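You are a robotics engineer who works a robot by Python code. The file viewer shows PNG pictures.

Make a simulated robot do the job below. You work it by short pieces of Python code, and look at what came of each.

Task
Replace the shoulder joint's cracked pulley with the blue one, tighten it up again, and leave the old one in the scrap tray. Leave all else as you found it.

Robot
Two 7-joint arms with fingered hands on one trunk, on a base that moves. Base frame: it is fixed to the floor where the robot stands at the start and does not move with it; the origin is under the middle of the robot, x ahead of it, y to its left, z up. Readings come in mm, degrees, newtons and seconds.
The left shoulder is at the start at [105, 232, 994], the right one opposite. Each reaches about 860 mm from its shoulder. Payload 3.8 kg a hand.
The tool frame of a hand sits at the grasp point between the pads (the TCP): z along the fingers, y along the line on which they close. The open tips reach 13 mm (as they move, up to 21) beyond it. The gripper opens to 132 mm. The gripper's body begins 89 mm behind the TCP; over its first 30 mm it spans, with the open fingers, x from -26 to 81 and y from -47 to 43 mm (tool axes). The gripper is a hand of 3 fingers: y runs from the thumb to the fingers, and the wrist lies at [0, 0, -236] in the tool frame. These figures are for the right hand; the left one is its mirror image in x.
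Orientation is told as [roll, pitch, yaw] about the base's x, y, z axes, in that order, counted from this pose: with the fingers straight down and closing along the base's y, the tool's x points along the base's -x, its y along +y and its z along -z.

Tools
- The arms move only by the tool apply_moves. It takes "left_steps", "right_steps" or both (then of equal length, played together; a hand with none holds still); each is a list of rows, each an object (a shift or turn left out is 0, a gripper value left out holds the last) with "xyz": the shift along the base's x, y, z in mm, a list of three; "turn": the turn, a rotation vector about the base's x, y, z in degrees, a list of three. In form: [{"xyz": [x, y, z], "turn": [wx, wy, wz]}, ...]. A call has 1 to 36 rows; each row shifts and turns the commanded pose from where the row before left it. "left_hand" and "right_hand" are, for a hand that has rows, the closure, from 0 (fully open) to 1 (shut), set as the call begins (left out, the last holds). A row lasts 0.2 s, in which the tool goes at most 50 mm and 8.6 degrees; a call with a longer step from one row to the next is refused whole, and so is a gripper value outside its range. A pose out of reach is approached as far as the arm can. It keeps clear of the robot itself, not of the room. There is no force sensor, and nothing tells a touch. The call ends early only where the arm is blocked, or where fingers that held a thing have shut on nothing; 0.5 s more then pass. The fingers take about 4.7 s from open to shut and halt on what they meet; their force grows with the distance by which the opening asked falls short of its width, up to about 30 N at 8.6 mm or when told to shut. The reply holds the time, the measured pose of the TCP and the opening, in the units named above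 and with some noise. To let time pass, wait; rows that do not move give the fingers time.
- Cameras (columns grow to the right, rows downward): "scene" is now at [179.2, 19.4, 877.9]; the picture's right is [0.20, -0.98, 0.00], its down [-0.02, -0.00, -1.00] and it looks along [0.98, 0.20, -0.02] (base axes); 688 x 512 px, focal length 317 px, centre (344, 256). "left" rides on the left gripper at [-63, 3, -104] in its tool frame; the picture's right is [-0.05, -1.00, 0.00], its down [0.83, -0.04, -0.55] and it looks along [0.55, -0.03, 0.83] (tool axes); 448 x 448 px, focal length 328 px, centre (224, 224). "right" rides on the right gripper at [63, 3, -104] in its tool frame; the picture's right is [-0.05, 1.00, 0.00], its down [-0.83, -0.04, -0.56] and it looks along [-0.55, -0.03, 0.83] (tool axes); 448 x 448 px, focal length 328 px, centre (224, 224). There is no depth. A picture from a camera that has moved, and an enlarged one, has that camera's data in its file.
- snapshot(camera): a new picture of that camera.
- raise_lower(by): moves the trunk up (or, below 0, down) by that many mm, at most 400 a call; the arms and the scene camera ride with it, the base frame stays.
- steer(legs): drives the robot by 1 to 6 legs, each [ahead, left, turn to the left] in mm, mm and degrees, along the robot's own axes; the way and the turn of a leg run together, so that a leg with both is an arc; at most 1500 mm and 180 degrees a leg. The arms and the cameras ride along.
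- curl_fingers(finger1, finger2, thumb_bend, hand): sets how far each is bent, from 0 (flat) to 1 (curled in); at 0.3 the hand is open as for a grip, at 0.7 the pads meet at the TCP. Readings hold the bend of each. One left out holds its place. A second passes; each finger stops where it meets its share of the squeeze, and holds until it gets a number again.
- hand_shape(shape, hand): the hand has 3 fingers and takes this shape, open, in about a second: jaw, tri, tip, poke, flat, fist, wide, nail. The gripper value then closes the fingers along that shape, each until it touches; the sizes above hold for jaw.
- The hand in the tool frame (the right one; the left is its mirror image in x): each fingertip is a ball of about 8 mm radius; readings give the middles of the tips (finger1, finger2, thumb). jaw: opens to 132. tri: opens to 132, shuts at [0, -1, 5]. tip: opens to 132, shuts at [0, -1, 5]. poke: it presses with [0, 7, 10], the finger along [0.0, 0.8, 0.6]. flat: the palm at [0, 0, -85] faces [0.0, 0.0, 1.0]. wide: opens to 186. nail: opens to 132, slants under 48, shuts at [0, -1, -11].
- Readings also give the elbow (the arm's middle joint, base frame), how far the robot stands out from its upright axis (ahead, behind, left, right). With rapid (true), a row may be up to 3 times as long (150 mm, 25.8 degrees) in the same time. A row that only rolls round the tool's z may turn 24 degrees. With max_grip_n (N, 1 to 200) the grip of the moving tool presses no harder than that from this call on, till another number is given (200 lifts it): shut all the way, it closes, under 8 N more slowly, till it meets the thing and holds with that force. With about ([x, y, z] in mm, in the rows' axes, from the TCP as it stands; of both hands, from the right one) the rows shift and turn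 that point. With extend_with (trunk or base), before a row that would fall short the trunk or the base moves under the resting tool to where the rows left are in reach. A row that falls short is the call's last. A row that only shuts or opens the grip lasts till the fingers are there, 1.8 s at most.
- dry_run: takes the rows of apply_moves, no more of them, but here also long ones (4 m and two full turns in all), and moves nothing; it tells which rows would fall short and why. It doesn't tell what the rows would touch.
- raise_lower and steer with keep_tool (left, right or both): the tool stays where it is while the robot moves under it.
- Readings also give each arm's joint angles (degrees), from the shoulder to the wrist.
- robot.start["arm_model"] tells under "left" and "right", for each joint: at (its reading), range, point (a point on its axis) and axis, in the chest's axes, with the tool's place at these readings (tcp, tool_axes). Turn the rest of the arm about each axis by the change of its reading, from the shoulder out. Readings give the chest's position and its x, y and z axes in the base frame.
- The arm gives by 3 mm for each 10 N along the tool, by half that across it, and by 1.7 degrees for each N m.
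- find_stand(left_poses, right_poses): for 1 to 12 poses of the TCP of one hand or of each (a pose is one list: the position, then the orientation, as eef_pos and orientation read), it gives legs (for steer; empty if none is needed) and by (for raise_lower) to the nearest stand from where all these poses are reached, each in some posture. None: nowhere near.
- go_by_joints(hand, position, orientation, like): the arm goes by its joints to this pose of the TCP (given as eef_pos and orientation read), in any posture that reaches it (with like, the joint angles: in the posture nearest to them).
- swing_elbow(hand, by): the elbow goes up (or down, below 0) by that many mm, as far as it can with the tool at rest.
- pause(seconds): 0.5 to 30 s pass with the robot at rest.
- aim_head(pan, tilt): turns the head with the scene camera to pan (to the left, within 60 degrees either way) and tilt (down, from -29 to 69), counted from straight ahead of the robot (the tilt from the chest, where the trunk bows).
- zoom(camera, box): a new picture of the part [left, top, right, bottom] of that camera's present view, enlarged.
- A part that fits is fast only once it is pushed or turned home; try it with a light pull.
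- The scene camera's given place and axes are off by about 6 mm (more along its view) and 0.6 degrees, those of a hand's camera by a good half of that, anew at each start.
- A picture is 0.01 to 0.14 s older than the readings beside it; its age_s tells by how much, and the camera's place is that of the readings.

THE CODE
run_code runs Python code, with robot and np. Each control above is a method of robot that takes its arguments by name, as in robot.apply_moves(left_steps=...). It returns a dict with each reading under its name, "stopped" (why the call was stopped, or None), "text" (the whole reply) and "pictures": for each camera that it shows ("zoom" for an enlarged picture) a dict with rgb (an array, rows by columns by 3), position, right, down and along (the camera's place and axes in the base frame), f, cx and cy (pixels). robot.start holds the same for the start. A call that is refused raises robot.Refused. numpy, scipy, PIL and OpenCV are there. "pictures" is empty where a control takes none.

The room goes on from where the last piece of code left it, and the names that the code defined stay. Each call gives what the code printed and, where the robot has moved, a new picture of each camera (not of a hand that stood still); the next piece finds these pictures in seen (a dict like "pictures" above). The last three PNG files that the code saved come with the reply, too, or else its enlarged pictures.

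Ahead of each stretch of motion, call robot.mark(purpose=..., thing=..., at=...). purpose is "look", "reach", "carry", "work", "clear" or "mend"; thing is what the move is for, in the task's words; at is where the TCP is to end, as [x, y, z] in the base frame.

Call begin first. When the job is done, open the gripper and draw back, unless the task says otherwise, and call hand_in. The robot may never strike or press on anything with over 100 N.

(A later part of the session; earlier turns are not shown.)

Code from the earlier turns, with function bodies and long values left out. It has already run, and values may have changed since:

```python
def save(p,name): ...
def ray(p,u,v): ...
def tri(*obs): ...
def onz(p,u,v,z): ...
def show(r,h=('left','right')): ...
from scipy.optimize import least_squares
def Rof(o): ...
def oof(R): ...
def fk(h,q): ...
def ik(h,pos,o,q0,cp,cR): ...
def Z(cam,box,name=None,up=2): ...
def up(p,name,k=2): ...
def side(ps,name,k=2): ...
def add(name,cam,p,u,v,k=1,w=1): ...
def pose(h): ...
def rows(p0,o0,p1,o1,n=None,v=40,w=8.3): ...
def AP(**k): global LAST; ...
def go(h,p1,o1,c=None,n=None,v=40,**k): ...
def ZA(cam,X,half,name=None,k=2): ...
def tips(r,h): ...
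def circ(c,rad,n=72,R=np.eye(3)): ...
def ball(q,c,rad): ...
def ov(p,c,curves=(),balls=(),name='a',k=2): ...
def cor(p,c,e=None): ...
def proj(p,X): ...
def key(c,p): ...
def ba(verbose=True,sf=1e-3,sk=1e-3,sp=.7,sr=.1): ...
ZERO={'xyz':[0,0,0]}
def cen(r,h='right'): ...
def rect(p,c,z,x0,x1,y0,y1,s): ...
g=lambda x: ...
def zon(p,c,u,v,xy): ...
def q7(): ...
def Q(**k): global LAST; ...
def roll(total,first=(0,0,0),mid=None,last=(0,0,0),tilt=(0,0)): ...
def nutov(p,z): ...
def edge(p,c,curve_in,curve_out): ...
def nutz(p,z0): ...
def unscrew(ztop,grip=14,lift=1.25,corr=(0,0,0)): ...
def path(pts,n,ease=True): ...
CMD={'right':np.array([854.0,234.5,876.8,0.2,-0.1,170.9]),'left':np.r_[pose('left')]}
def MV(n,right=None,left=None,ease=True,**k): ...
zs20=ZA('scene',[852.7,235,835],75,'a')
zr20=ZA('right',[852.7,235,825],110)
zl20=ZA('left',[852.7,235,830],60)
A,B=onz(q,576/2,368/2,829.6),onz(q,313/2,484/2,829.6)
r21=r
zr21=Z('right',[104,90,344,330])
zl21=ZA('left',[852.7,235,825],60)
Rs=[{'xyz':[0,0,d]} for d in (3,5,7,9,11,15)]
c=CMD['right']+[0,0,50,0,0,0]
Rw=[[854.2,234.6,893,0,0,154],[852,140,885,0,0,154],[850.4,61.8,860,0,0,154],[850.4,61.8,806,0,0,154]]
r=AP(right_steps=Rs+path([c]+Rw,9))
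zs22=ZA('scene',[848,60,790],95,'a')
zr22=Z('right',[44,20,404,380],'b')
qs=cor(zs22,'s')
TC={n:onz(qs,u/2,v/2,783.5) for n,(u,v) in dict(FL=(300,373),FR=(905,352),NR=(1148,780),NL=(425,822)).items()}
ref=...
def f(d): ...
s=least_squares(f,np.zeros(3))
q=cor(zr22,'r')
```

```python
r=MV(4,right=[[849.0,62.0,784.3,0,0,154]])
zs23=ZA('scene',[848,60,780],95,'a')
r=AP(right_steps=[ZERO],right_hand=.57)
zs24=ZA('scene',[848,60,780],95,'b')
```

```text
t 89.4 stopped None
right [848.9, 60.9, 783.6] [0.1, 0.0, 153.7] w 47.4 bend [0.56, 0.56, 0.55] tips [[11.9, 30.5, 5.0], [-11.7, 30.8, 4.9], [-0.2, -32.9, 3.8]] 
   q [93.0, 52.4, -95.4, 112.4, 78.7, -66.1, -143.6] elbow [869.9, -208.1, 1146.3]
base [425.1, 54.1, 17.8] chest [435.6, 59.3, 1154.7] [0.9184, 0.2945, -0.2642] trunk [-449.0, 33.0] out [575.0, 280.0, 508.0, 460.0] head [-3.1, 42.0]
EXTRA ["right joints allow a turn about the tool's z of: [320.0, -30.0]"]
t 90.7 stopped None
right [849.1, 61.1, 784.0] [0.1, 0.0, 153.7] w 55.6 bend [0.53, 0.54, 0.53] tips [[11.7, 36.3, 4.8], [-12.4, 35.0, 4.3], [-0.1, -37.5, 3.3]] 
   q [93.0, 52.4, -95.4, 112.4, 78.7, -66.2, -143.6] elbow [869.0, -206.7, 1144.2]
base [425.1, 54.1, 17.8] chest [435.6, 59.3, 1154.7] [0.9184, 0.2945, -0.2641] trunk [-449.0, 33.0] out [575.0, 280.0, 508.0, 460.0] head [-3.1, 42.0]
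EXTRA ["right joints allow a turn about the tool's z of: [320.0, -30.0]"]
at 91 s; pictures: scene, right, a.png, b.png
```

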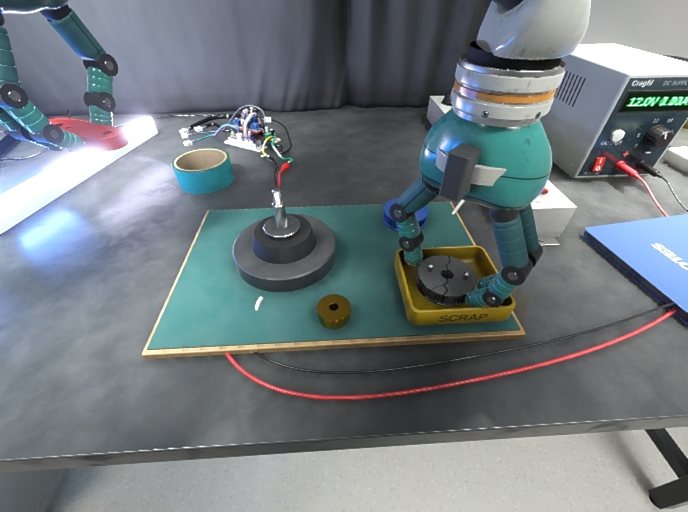

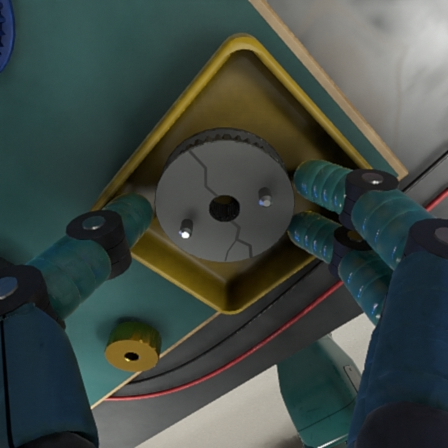

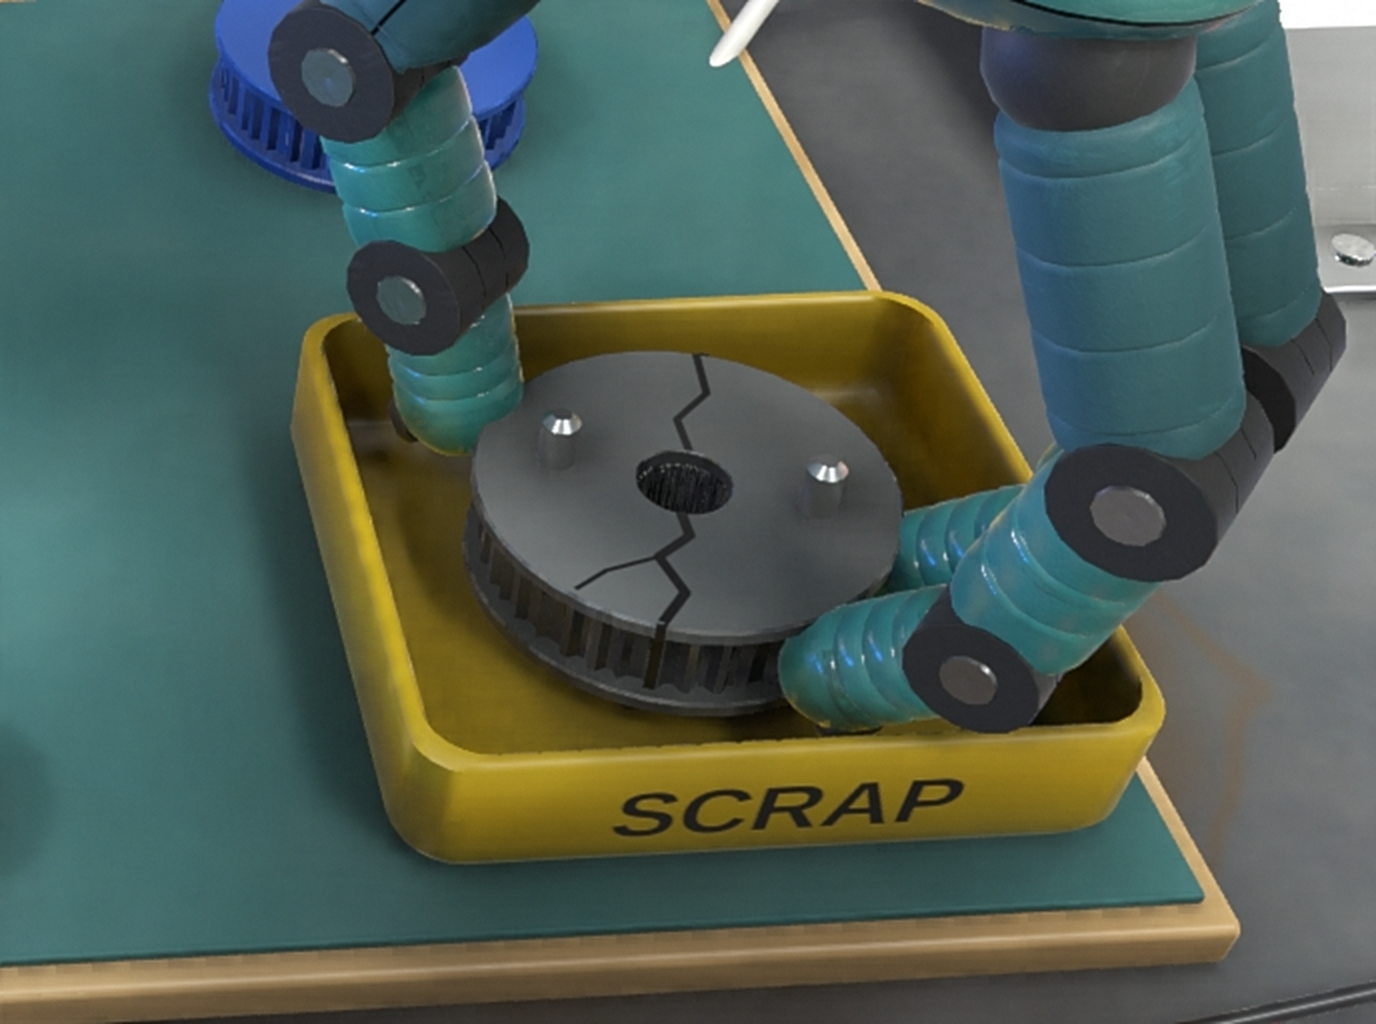

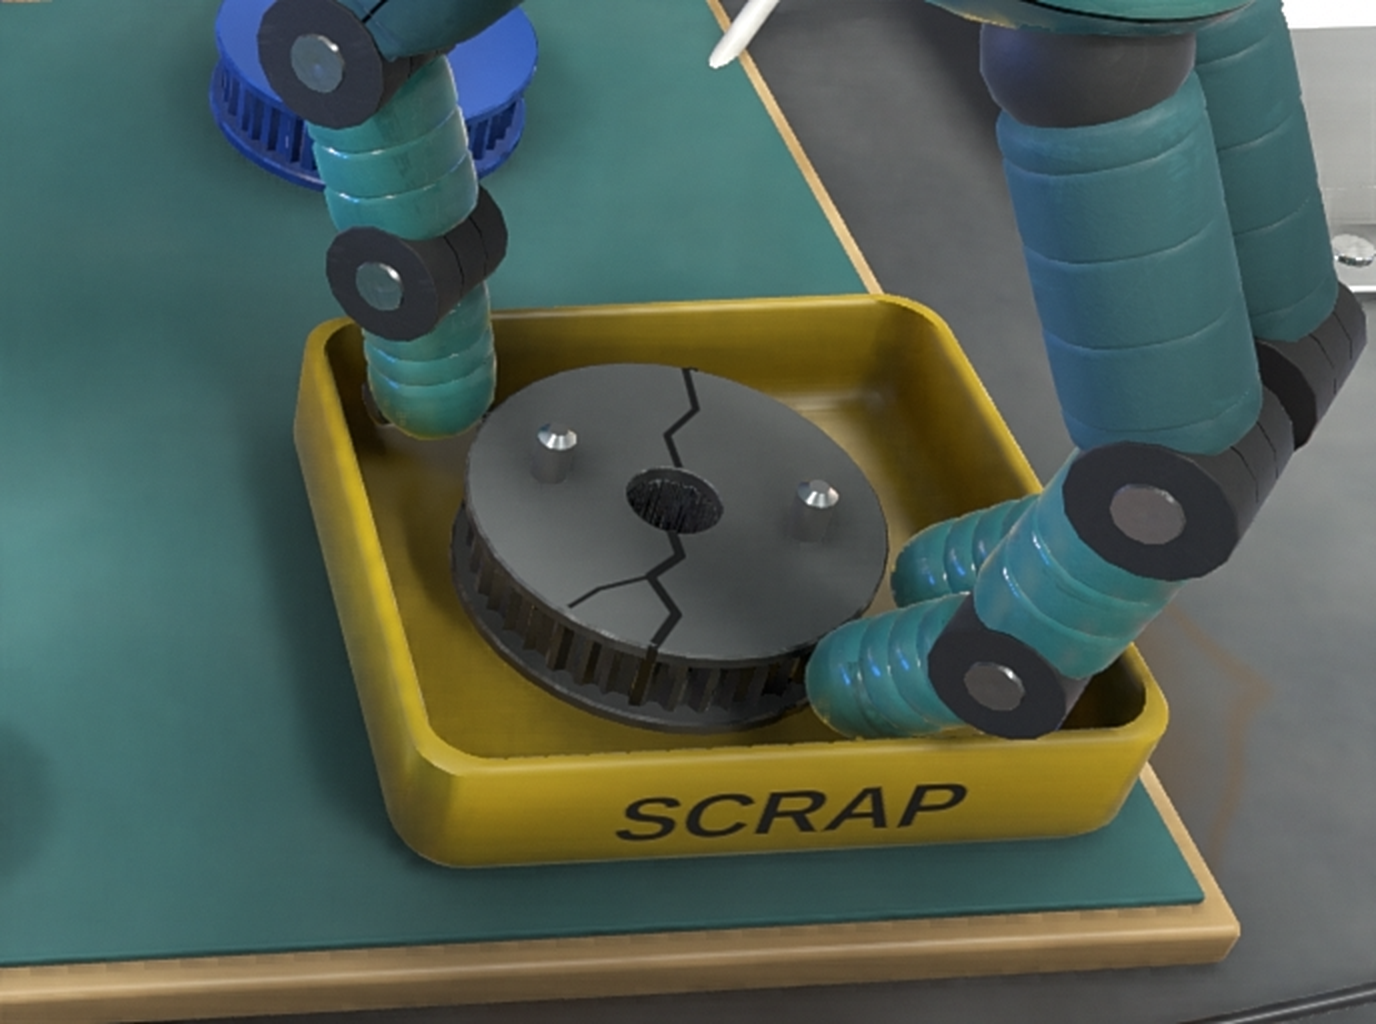

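```python
robot.mark(purpose='reach',thing='blue pulley',at=[959,115,776])
r=MV(11,right=[[849.0,62.0,835,0,0,154],[905,90,845,0,0,124],[959,114.5,818,0,0,94.5]])
r25=r;zs25=ZA('scene',[957,115,795],70,'a');zr25=Z('right',[74,40,374,340],'b')
```

```text
t 93.3 stopped None
right [959.4, 114.4, 817.0] [0.3, 0.2, 94.3] w 56.7 bend [0.53, 0.53, 0.53] tips [[11.7, 36.3, 4.8], [-12.5, 36.7, 4.9], [-0.1, -37.5, 3.3]] 
   q [96.5, 43.6, -90.2, 83.6, 91.5, -70.9, -106.4] elbow [873.0, -152.3, 1152.0]
base [425.1, 54.1, 17.8] chest [435.6, 59.3, 1154.7] [0.9184, 0.2945, -0.2641] trunk [-449.0, 33.0] out [598.0, 280.0, 508.0, 413.0] head [-3.1, 42.0]
EXTRA ["right joints allow a turn about the tool's z of: [280.0, -60.0]"]
at 93 s; pictures: scene, right, a.png, b.png
```

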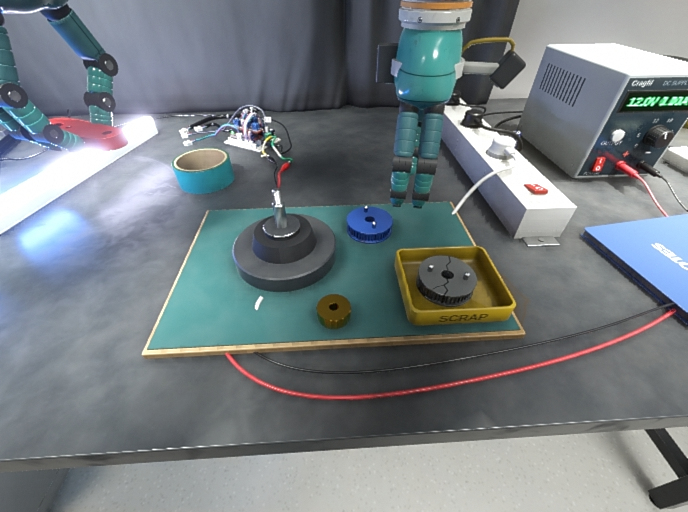

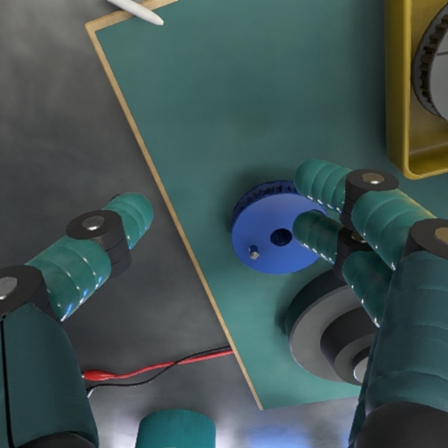

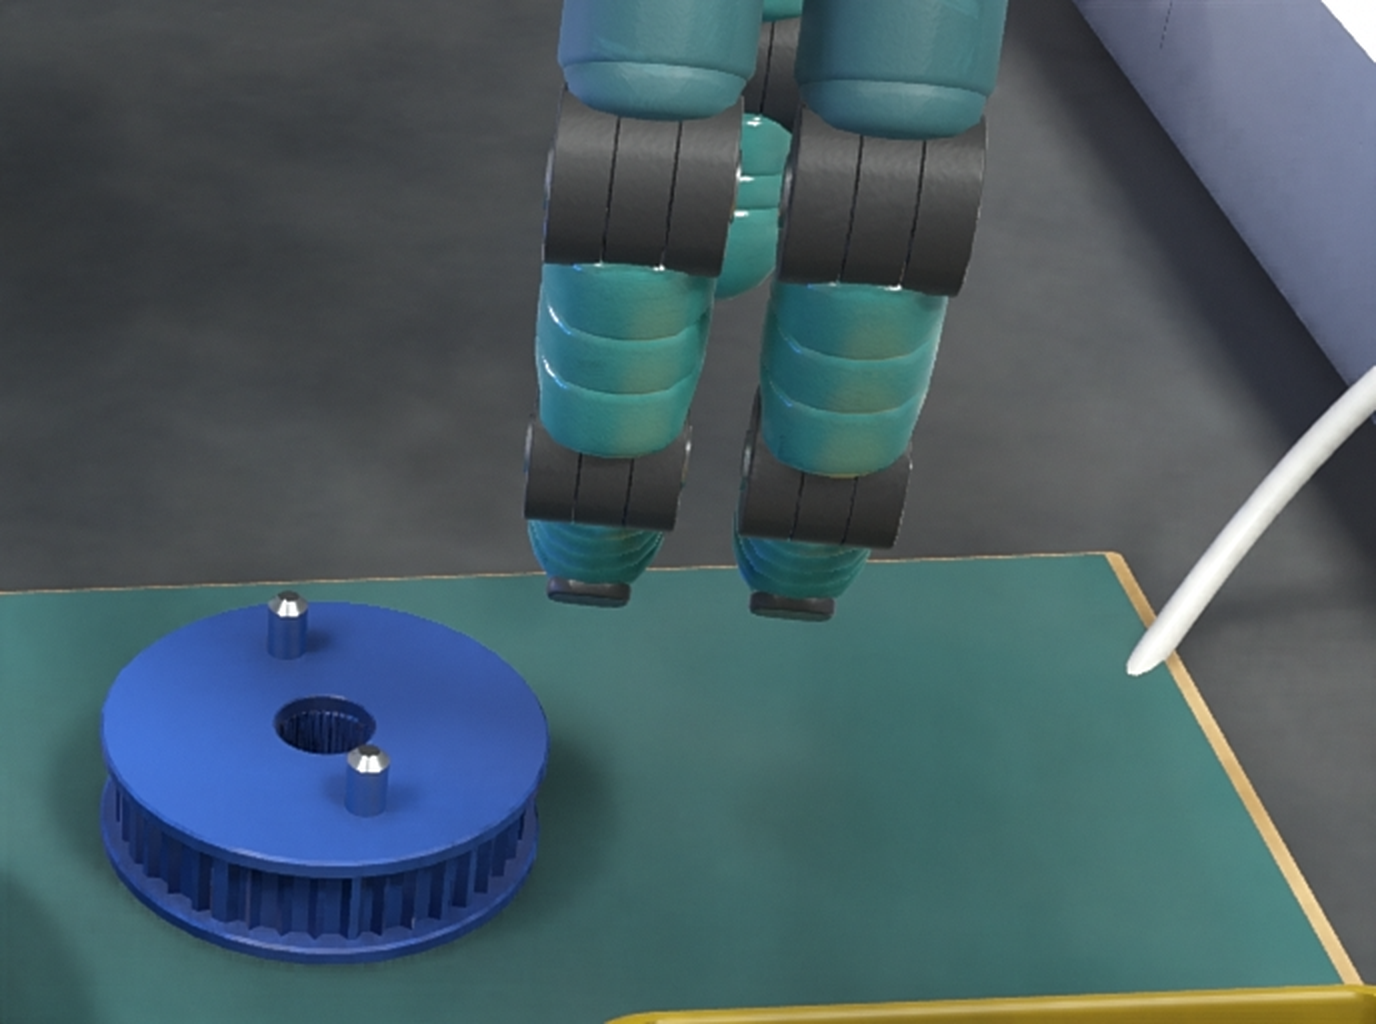

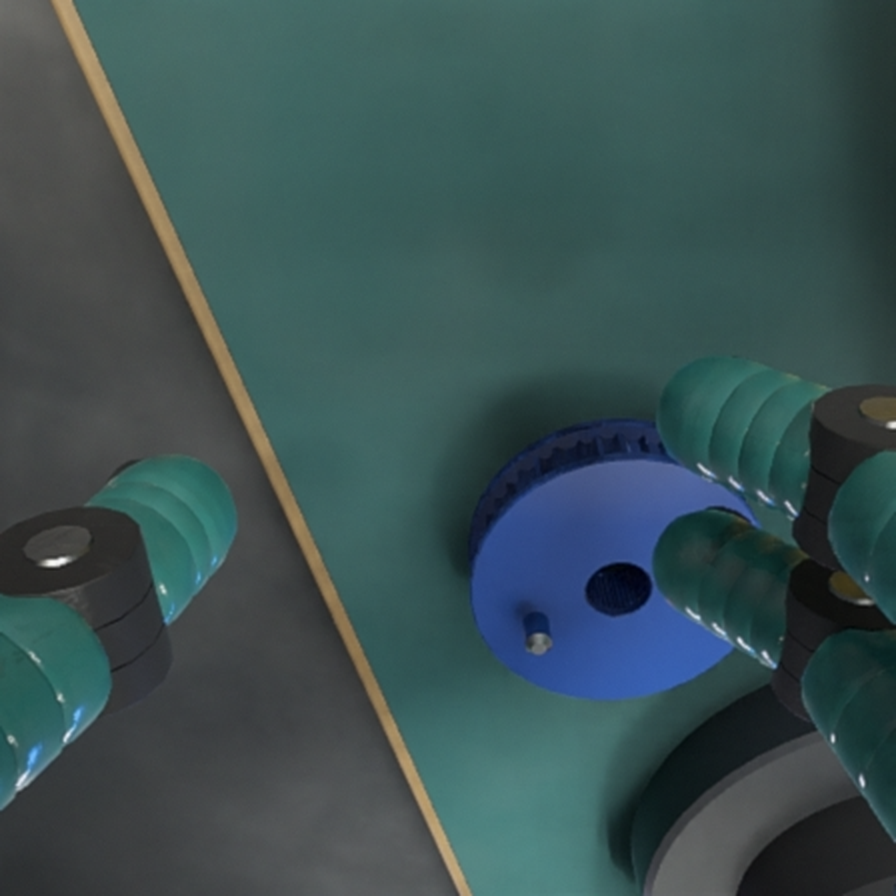

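```python
q=cor(zs25,'s');B0=onz(q,325.5/2,724/2,777.3);A,B=onz(q,288/2,594/2,785.1),onz(q,368.5/2,750/2,785.1)
print(B0,A,B,(A+B)/2,np.degrees(np.arctan2(*(A-B)[1::-1])))
q=cor(zr25,'r');print(onz(q,618.5/2,589/2,777.3),onz(q,538/2,647/2,785.1),onz(cor(seen['right'],'r'),95,31,761),onz(cor(seen['right'],'r'),264,409,761))
z=ZA('scene',B0,58);ov(z,'s',[circ(B0,28),circ(B0-[0,0,16],28),circ(A,1.3),circ(B,1.3)],name='a');zs26=z
zl26=Z('left',[130,250,370,448],'b')
```

```text
[925.25333915 154.46499006 777.3       ] [940.97601009 162.91830969 785.1       ] [910.64658388 146.6648005  785.1       ] [925.81129699 154.7915551  785.1       ] 28.186812830459843
[928.47308015 149.90398544 777.3       ] [943.71063553 157.96276902 785.1       ] [1019.62051017   53.00256124  761.        ] [915.30952908 367.88680459 761.        ]
at 93 s; pictures: a.png, b.png
```

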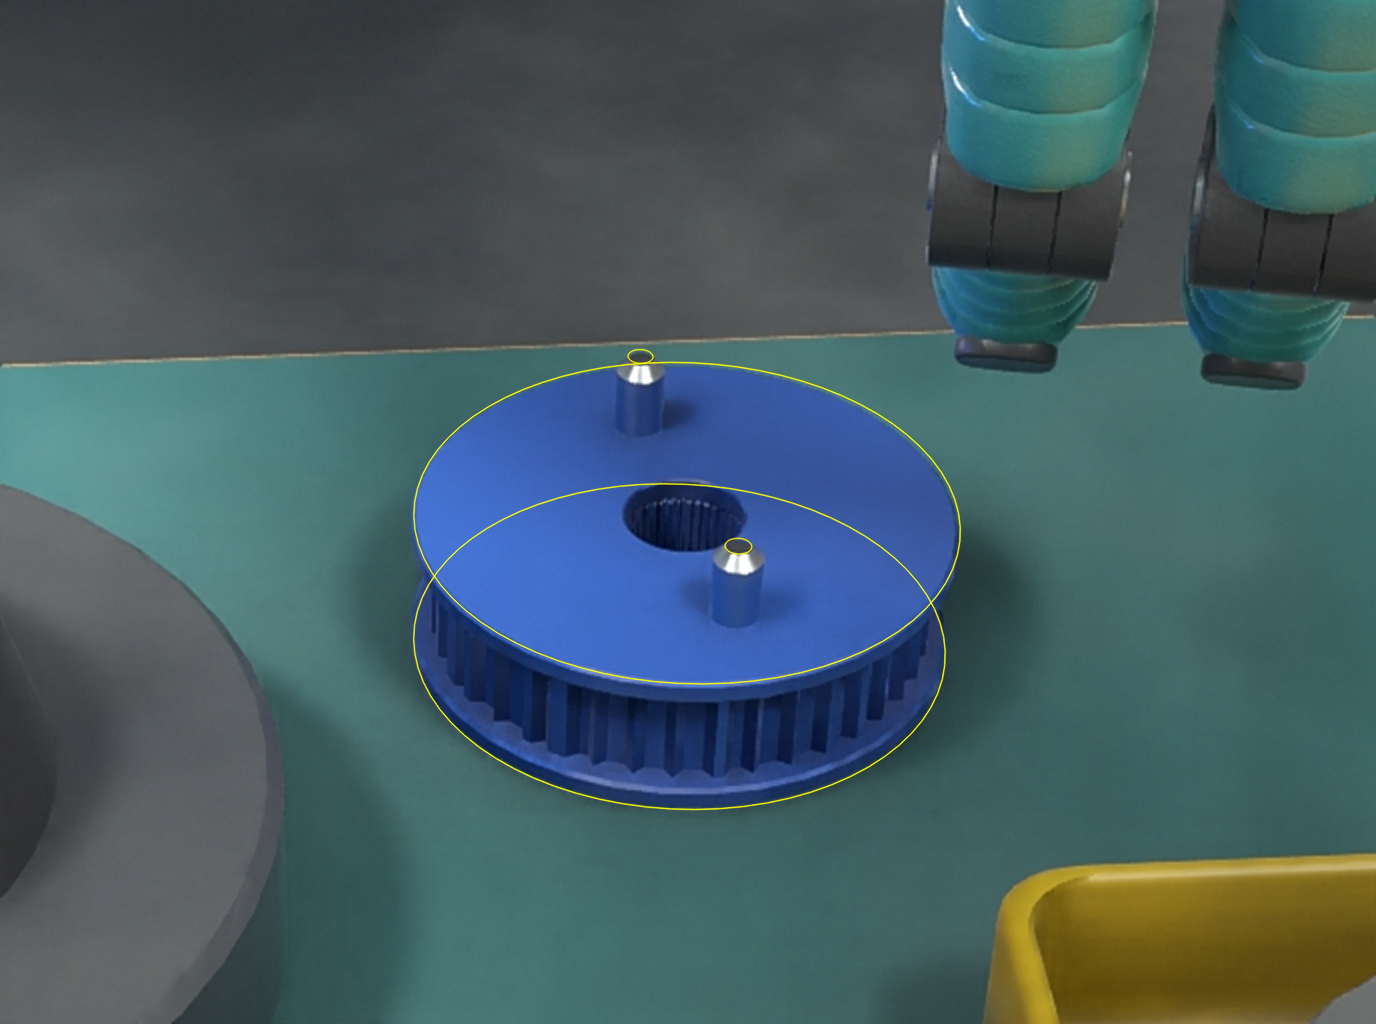

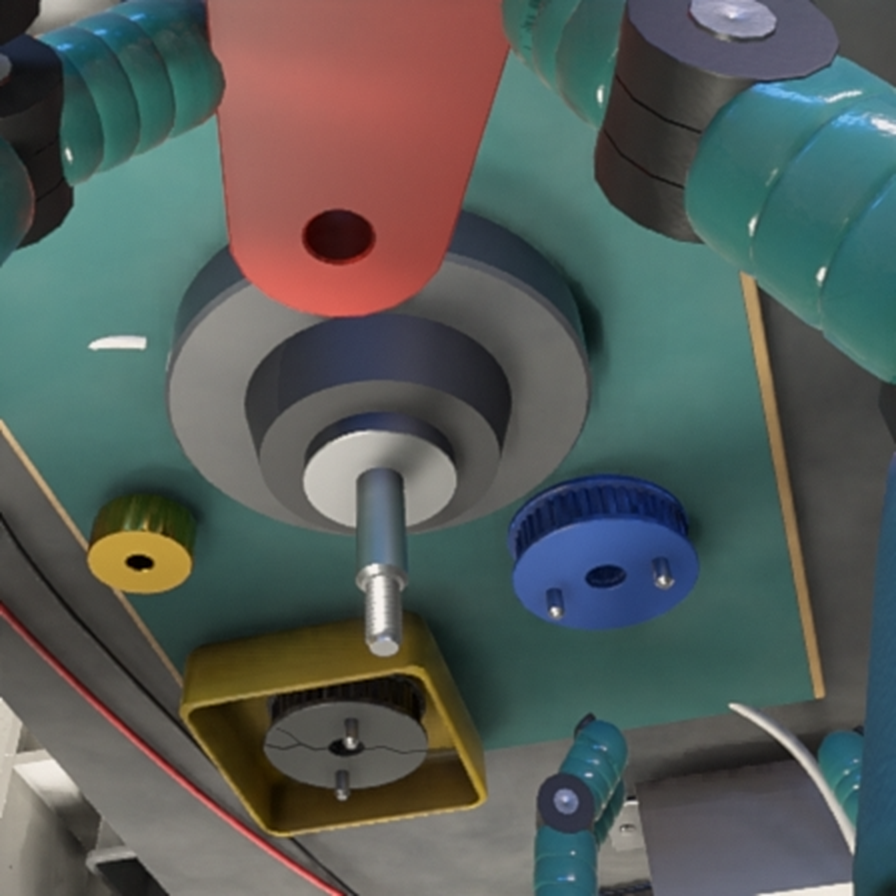

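```python
T=tips(r25,'right');q=cor(zs25,'s')
print(T,onz(q,592/2,530/2,T[1][2]),onz(q,800/2,540/2,T[0][2]))
robot.mark(purpose='reach',thing='blue pulley',at=[927.5,154.3,775])
r=MV(7,right=[[927.5,154.3,818,0,0,94.5],[927.5,154.3,798,0,0,94.5]],right_hand=.44)
r27=r;zs27=ZA('scene',B0+[0,0,8],70);zr27=Z('right',[74,40,374,340],'b')
ov(zs27,'s',[circ(B0,28)],tips(r,'right'),'a');
```

```text
[[924.05606624  99.99338398 812.43099999]
 [921.84222702 124.09474607 812.24862258]
 [996.77011711 117.29791606 813.50336883]] [922.041537   124.42151459 812.24862258] [925.55967052 101.1515114  812.43099999]
t 95.1 stopped None
right [927.0, 154.2, 797.2] [0.3, 0.2, 94.4] w 73.0 bend [0.48, 0.48, 0.48] tips [[12.3, 43.1, 5.3], [-12.1, 45.1, 5.0], [-0.3, -45.9, 3.6]] 
   q [96.6, 37.0, -91.7, 83.0, 89.7, -69.4, -100.2] elbow [871.9, -118.1, 1137.3]
base [425.1, 54.1, 17.8] chest [435.4, 59.3, 1154.8] [0.9186, 0.2946, -0.2635] trunk [-449.0, 33.0] out [582.0, 280.0, 508.0, 377.0] head [-3.1, 42.0]
EXTRA ["right joints allow a turn about the tool's z of: [270.0, -70.0]"]
at 95 s; pictures: scene, right, b.png, a.png
```

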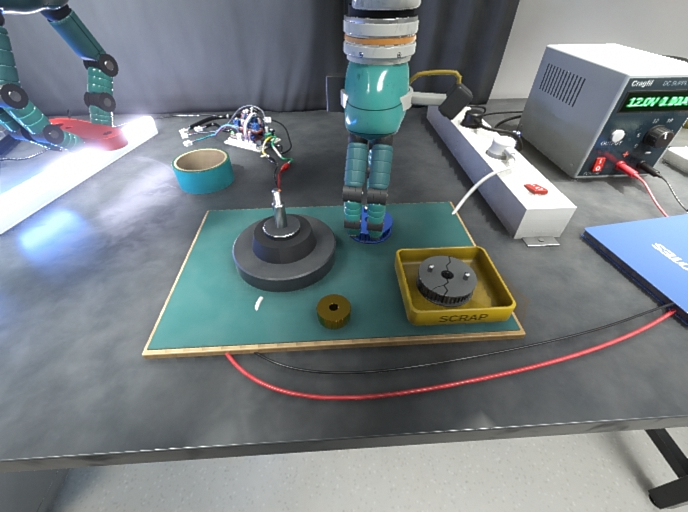

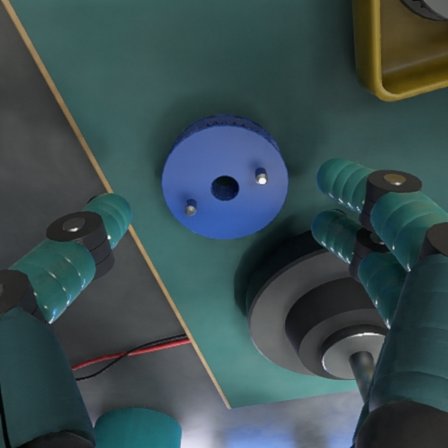

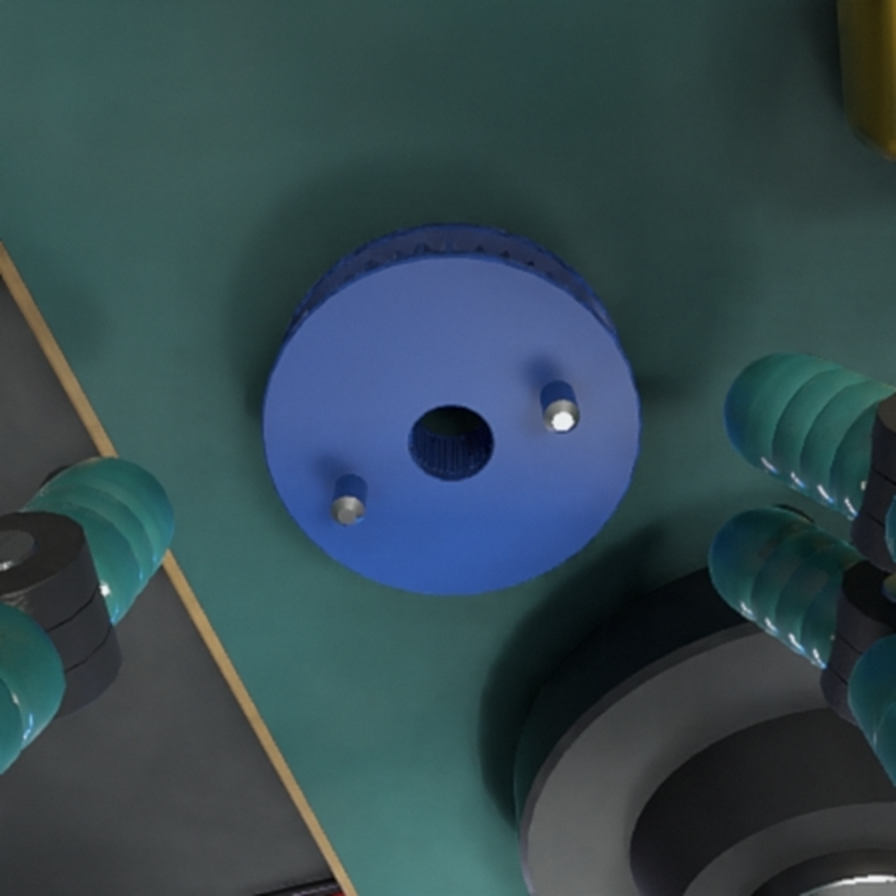

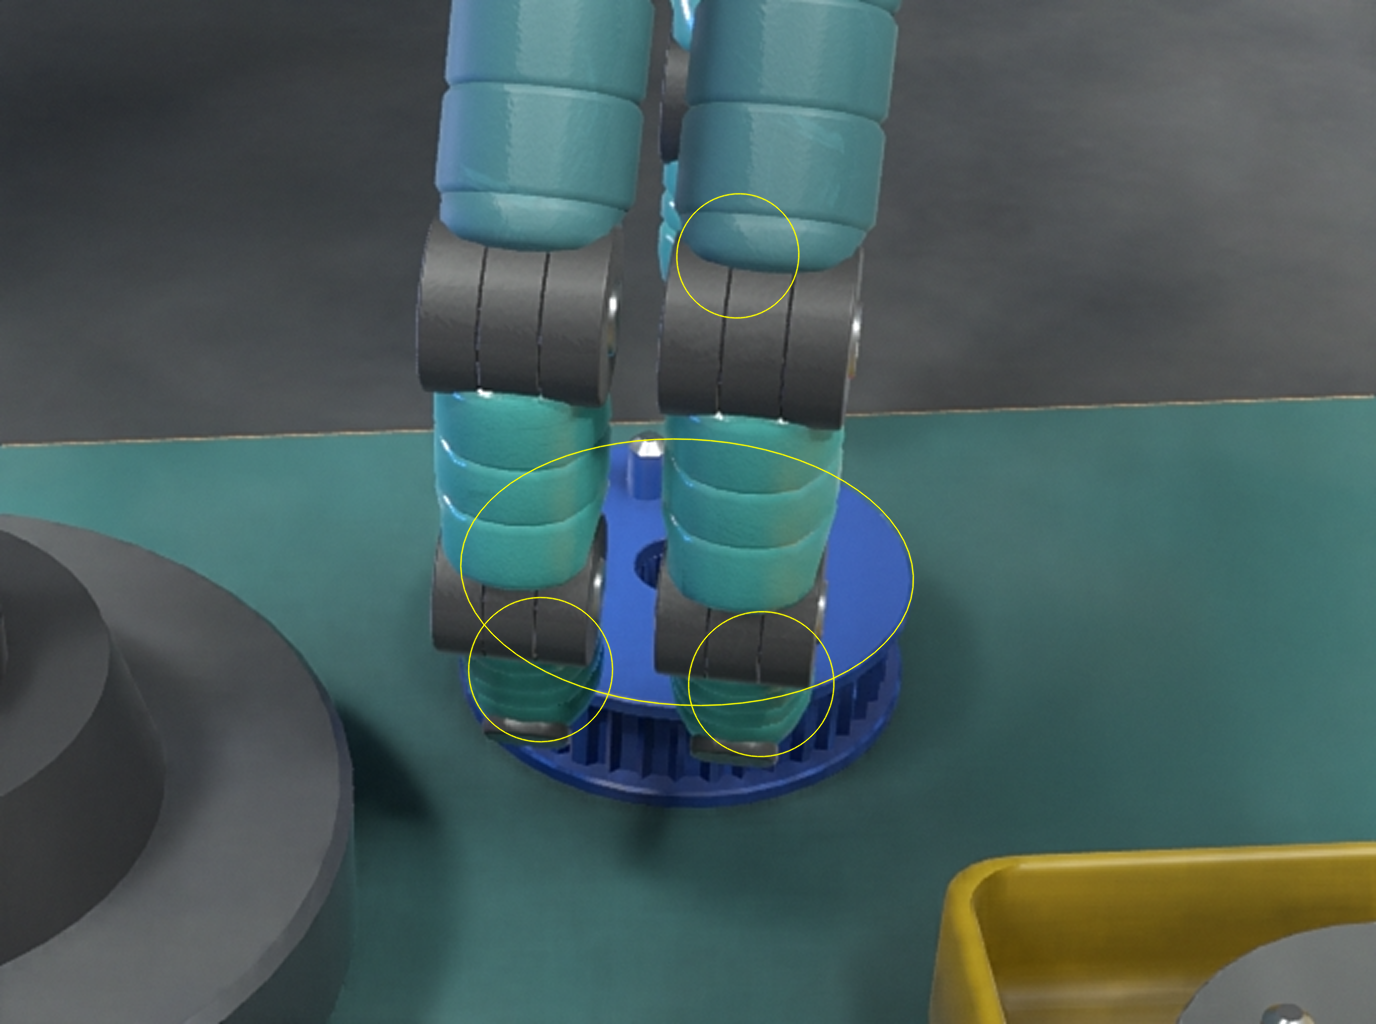

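```python
def rel(p,r,pts,z):
    q=cor(p,'r');P=np.array([onz(q,u/2,v/2,z) for u,v in pts]);R_=Rof(r['right_orientation'])
    L=(P-np.array(r['right_eef_pos']))@R_;d=P[1]-P[0]
    print(L.mean(0).round(2),'dist',np.linalg.norm(d).round(2),'dir',np.degrees(np.arctan2(d[1],d[0])).round(2));return L.mean(0)
c0=rel(zr21,r21,[(605,437),(298,556)],829.6);c1=rel(zr27,r27,[(563,421),(346.5,516)],785.1)
d=Rof(r27['right_orientation'])@np.r_[(c1-c0-[.8,0,0])[:2],0];print(d)
d=np.clip(d,-2.5,2.5)
r=MV(4,right=[[927.2+d[0],154.3+d[1],775.2,0,0,94.5]])
zr28=Z('right',[74,40,374,340]);r28=r
r=AP(right_steps=[ZERO],right_hand=1.0,max_grip_n=12);cen(r)
r29=r;zs29=ZA('scene',B0+[0,0,0],70,'a');zr29=Z('right',[104,90,344,330]);zl29=ZA('left',B0,45);side([zr29,zl29],'b')
```

```text
[ 2.06 -1.65 -7.4 ] dist 34.41 dir 85.9
[ 4.2  -0.95 12.11] dist 34.15 dir 28.22
[-0.59954587 -1.38290648  0.00833802]
t 96.2 stopped None
right [927.2, 154.3, 774.7] [0.2, 0.1, 94.4] w 73.0 bend [0.48, 0.48, 0.48] tips [[12.3, 43.1, 5.3], [-12.1, 45.1, 5.0], [-0.3, -45.9, 3.6]] 
   q [94.5, 35.7, -92.3, 81.1, 88.2, -67.9, -100.7] elbow [866.4, -117.6, 1122.9]
base [425.2, 54.1, 17.8] chest [435.4, 59.3, 1154.9] [0.9186, 0.2946, -0.2634] trunk [-449.0, 33.0] out [582.0, 280.0, 508.0, 375.0] head [-3.1, 42.0]
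EXTRA ["right joints allow a turn about the tool's z of: [270.0, -70.0]"]
t 98.1 stopped None
right [926.9, 154.0, 774.9] [0.3, 0.1, 94.4] w 45.7 bend [0.56, 0.55, 0.57] tips [[11.8, 31.7, 5.2], [-12.6, 32.1, 4.6], [-0.5, -30.0, 3.2]] 
   q [94.5, 35.7, -92.3, 81.1, 88.2, -67.9, -100.8] elbow [866.4, -117.6, 1122.9]
base [425.1, 54.1, 17.8] chest [435.3, 59.3, 1154.9] [0.9186, 0.2946, -0.2634] trunk [-449.0, 33.0] out [576.0, 280.0, 508.0, 375.0] head [-3.1, 42.0]
EXTRA ["right joints allow a turn about the tool's z of: [270.0, -70.0]"]
centre tool [-0.89  2.15] rad 32.16 world [924.66 154.71 770.41]
at 98 s; pictures: scene, right, a.png, b.png
```

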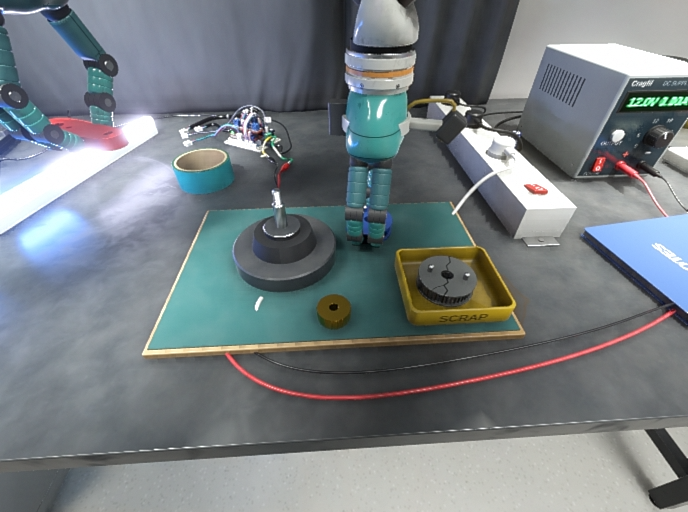

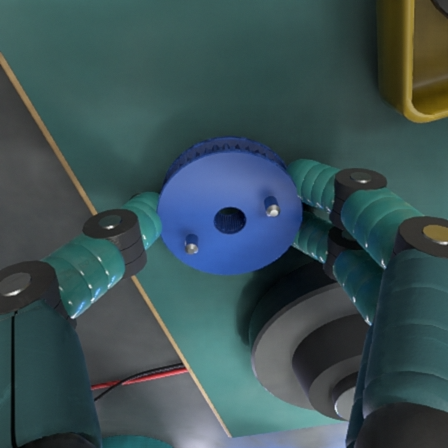

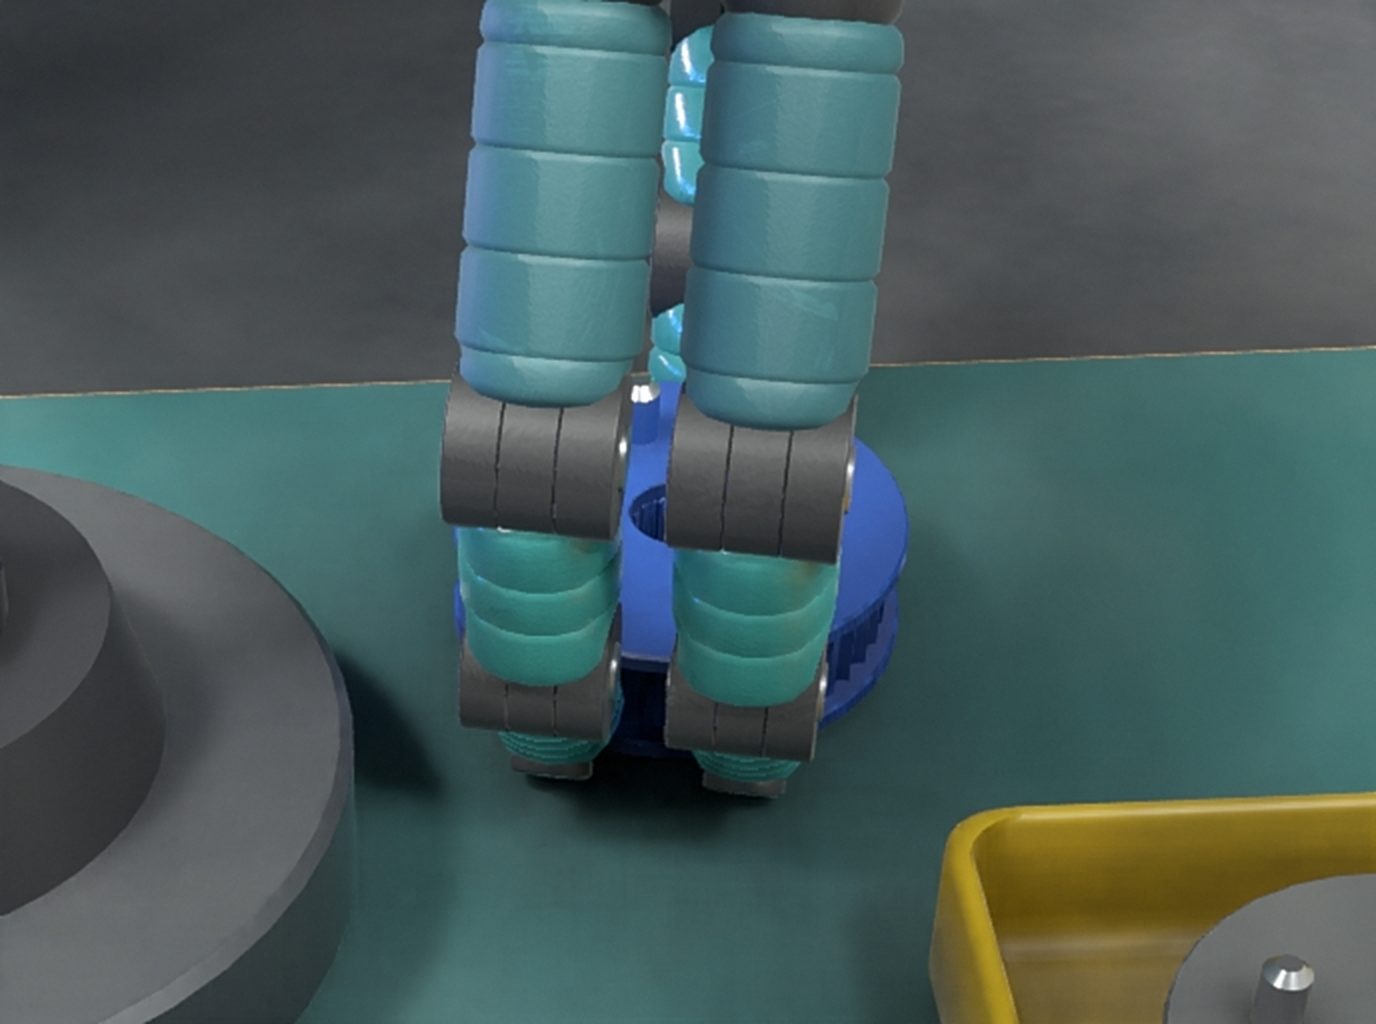

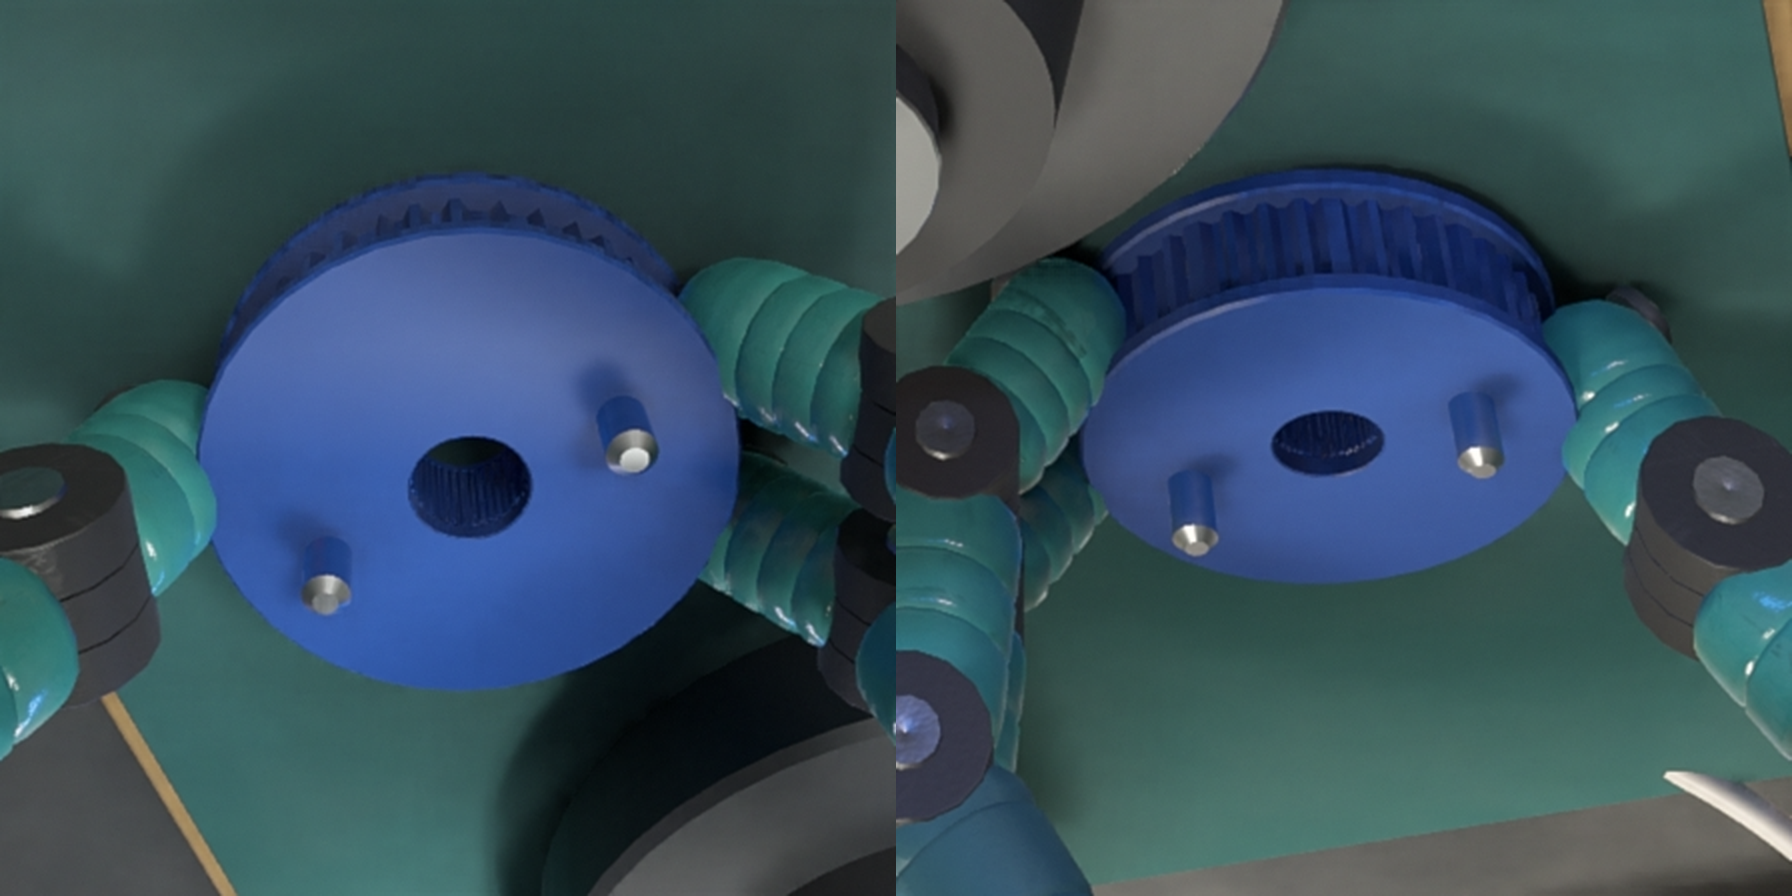

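```python
c2=rel(zr29,r29,[(634,460),(326,601)],785.1)
d=Rof([0,0,154])@np.r_[(c2-c0)[:2],0];print(d)
tx,ty=854.3-d[0],234.7-d[1]
robot.mark(purpose='carry',thing='blue pulley onto the shaft',at=[tx,ty,819])
c=CMD['right']
r=MV(13,right=[[c[0],c[1],830,0,0,94.5],[c[0]-10,c[1]+10,895,0,0,115],[tx,ty,895,0,0,154],[tx,ty,868,0,0,154]]);cen(r)
r30=r;zs30=ZA('scene',[852.7,235,850],70,'a');zr30=Z('right',[104,90,344,330]);zl30=ZA('left',[852.7,235,850],60);side([zr30,zl30],'b')
```

```text
[  1.35   0.46 -10.2 ] dist 34.73 dir 31.01
[-1.56998498 -1.58693291  0.        ]
t 101.2 stopped None
right [856.6, 236.2, 867.4] [-0.2, 0.0, 154.0] w 45.1 bend [0.56, 0.55, 0.57] tips [[12.0, 30.4, 4.9], [-12.6, 32.1, 4.6], [-0.5, -30.0, 3.2]] 
   q [104.1, 27.7, -86.1, 85.0, 92.3, -77.3, -147.5] elbow [863.1, -54.7, 1168.8]
base [425.2, 54.1, 17.8] chest [435.6, 59.2, 1154.7] [0.9184, 0.2945, -0.2642] trunk [-449.0, 33.0] out [575.0, 280.0, 508.0, 316.0] head [-3.1, 42.0]
EXTRA ["right joints allow a turn about the tool's z of: [320.0, -20.0]"]
centre tool [-2.33  1.87] rad 31.92 world [853.69 235.55 862.89]
at 101 s; pictures: scene, right, a.png, b.png
```

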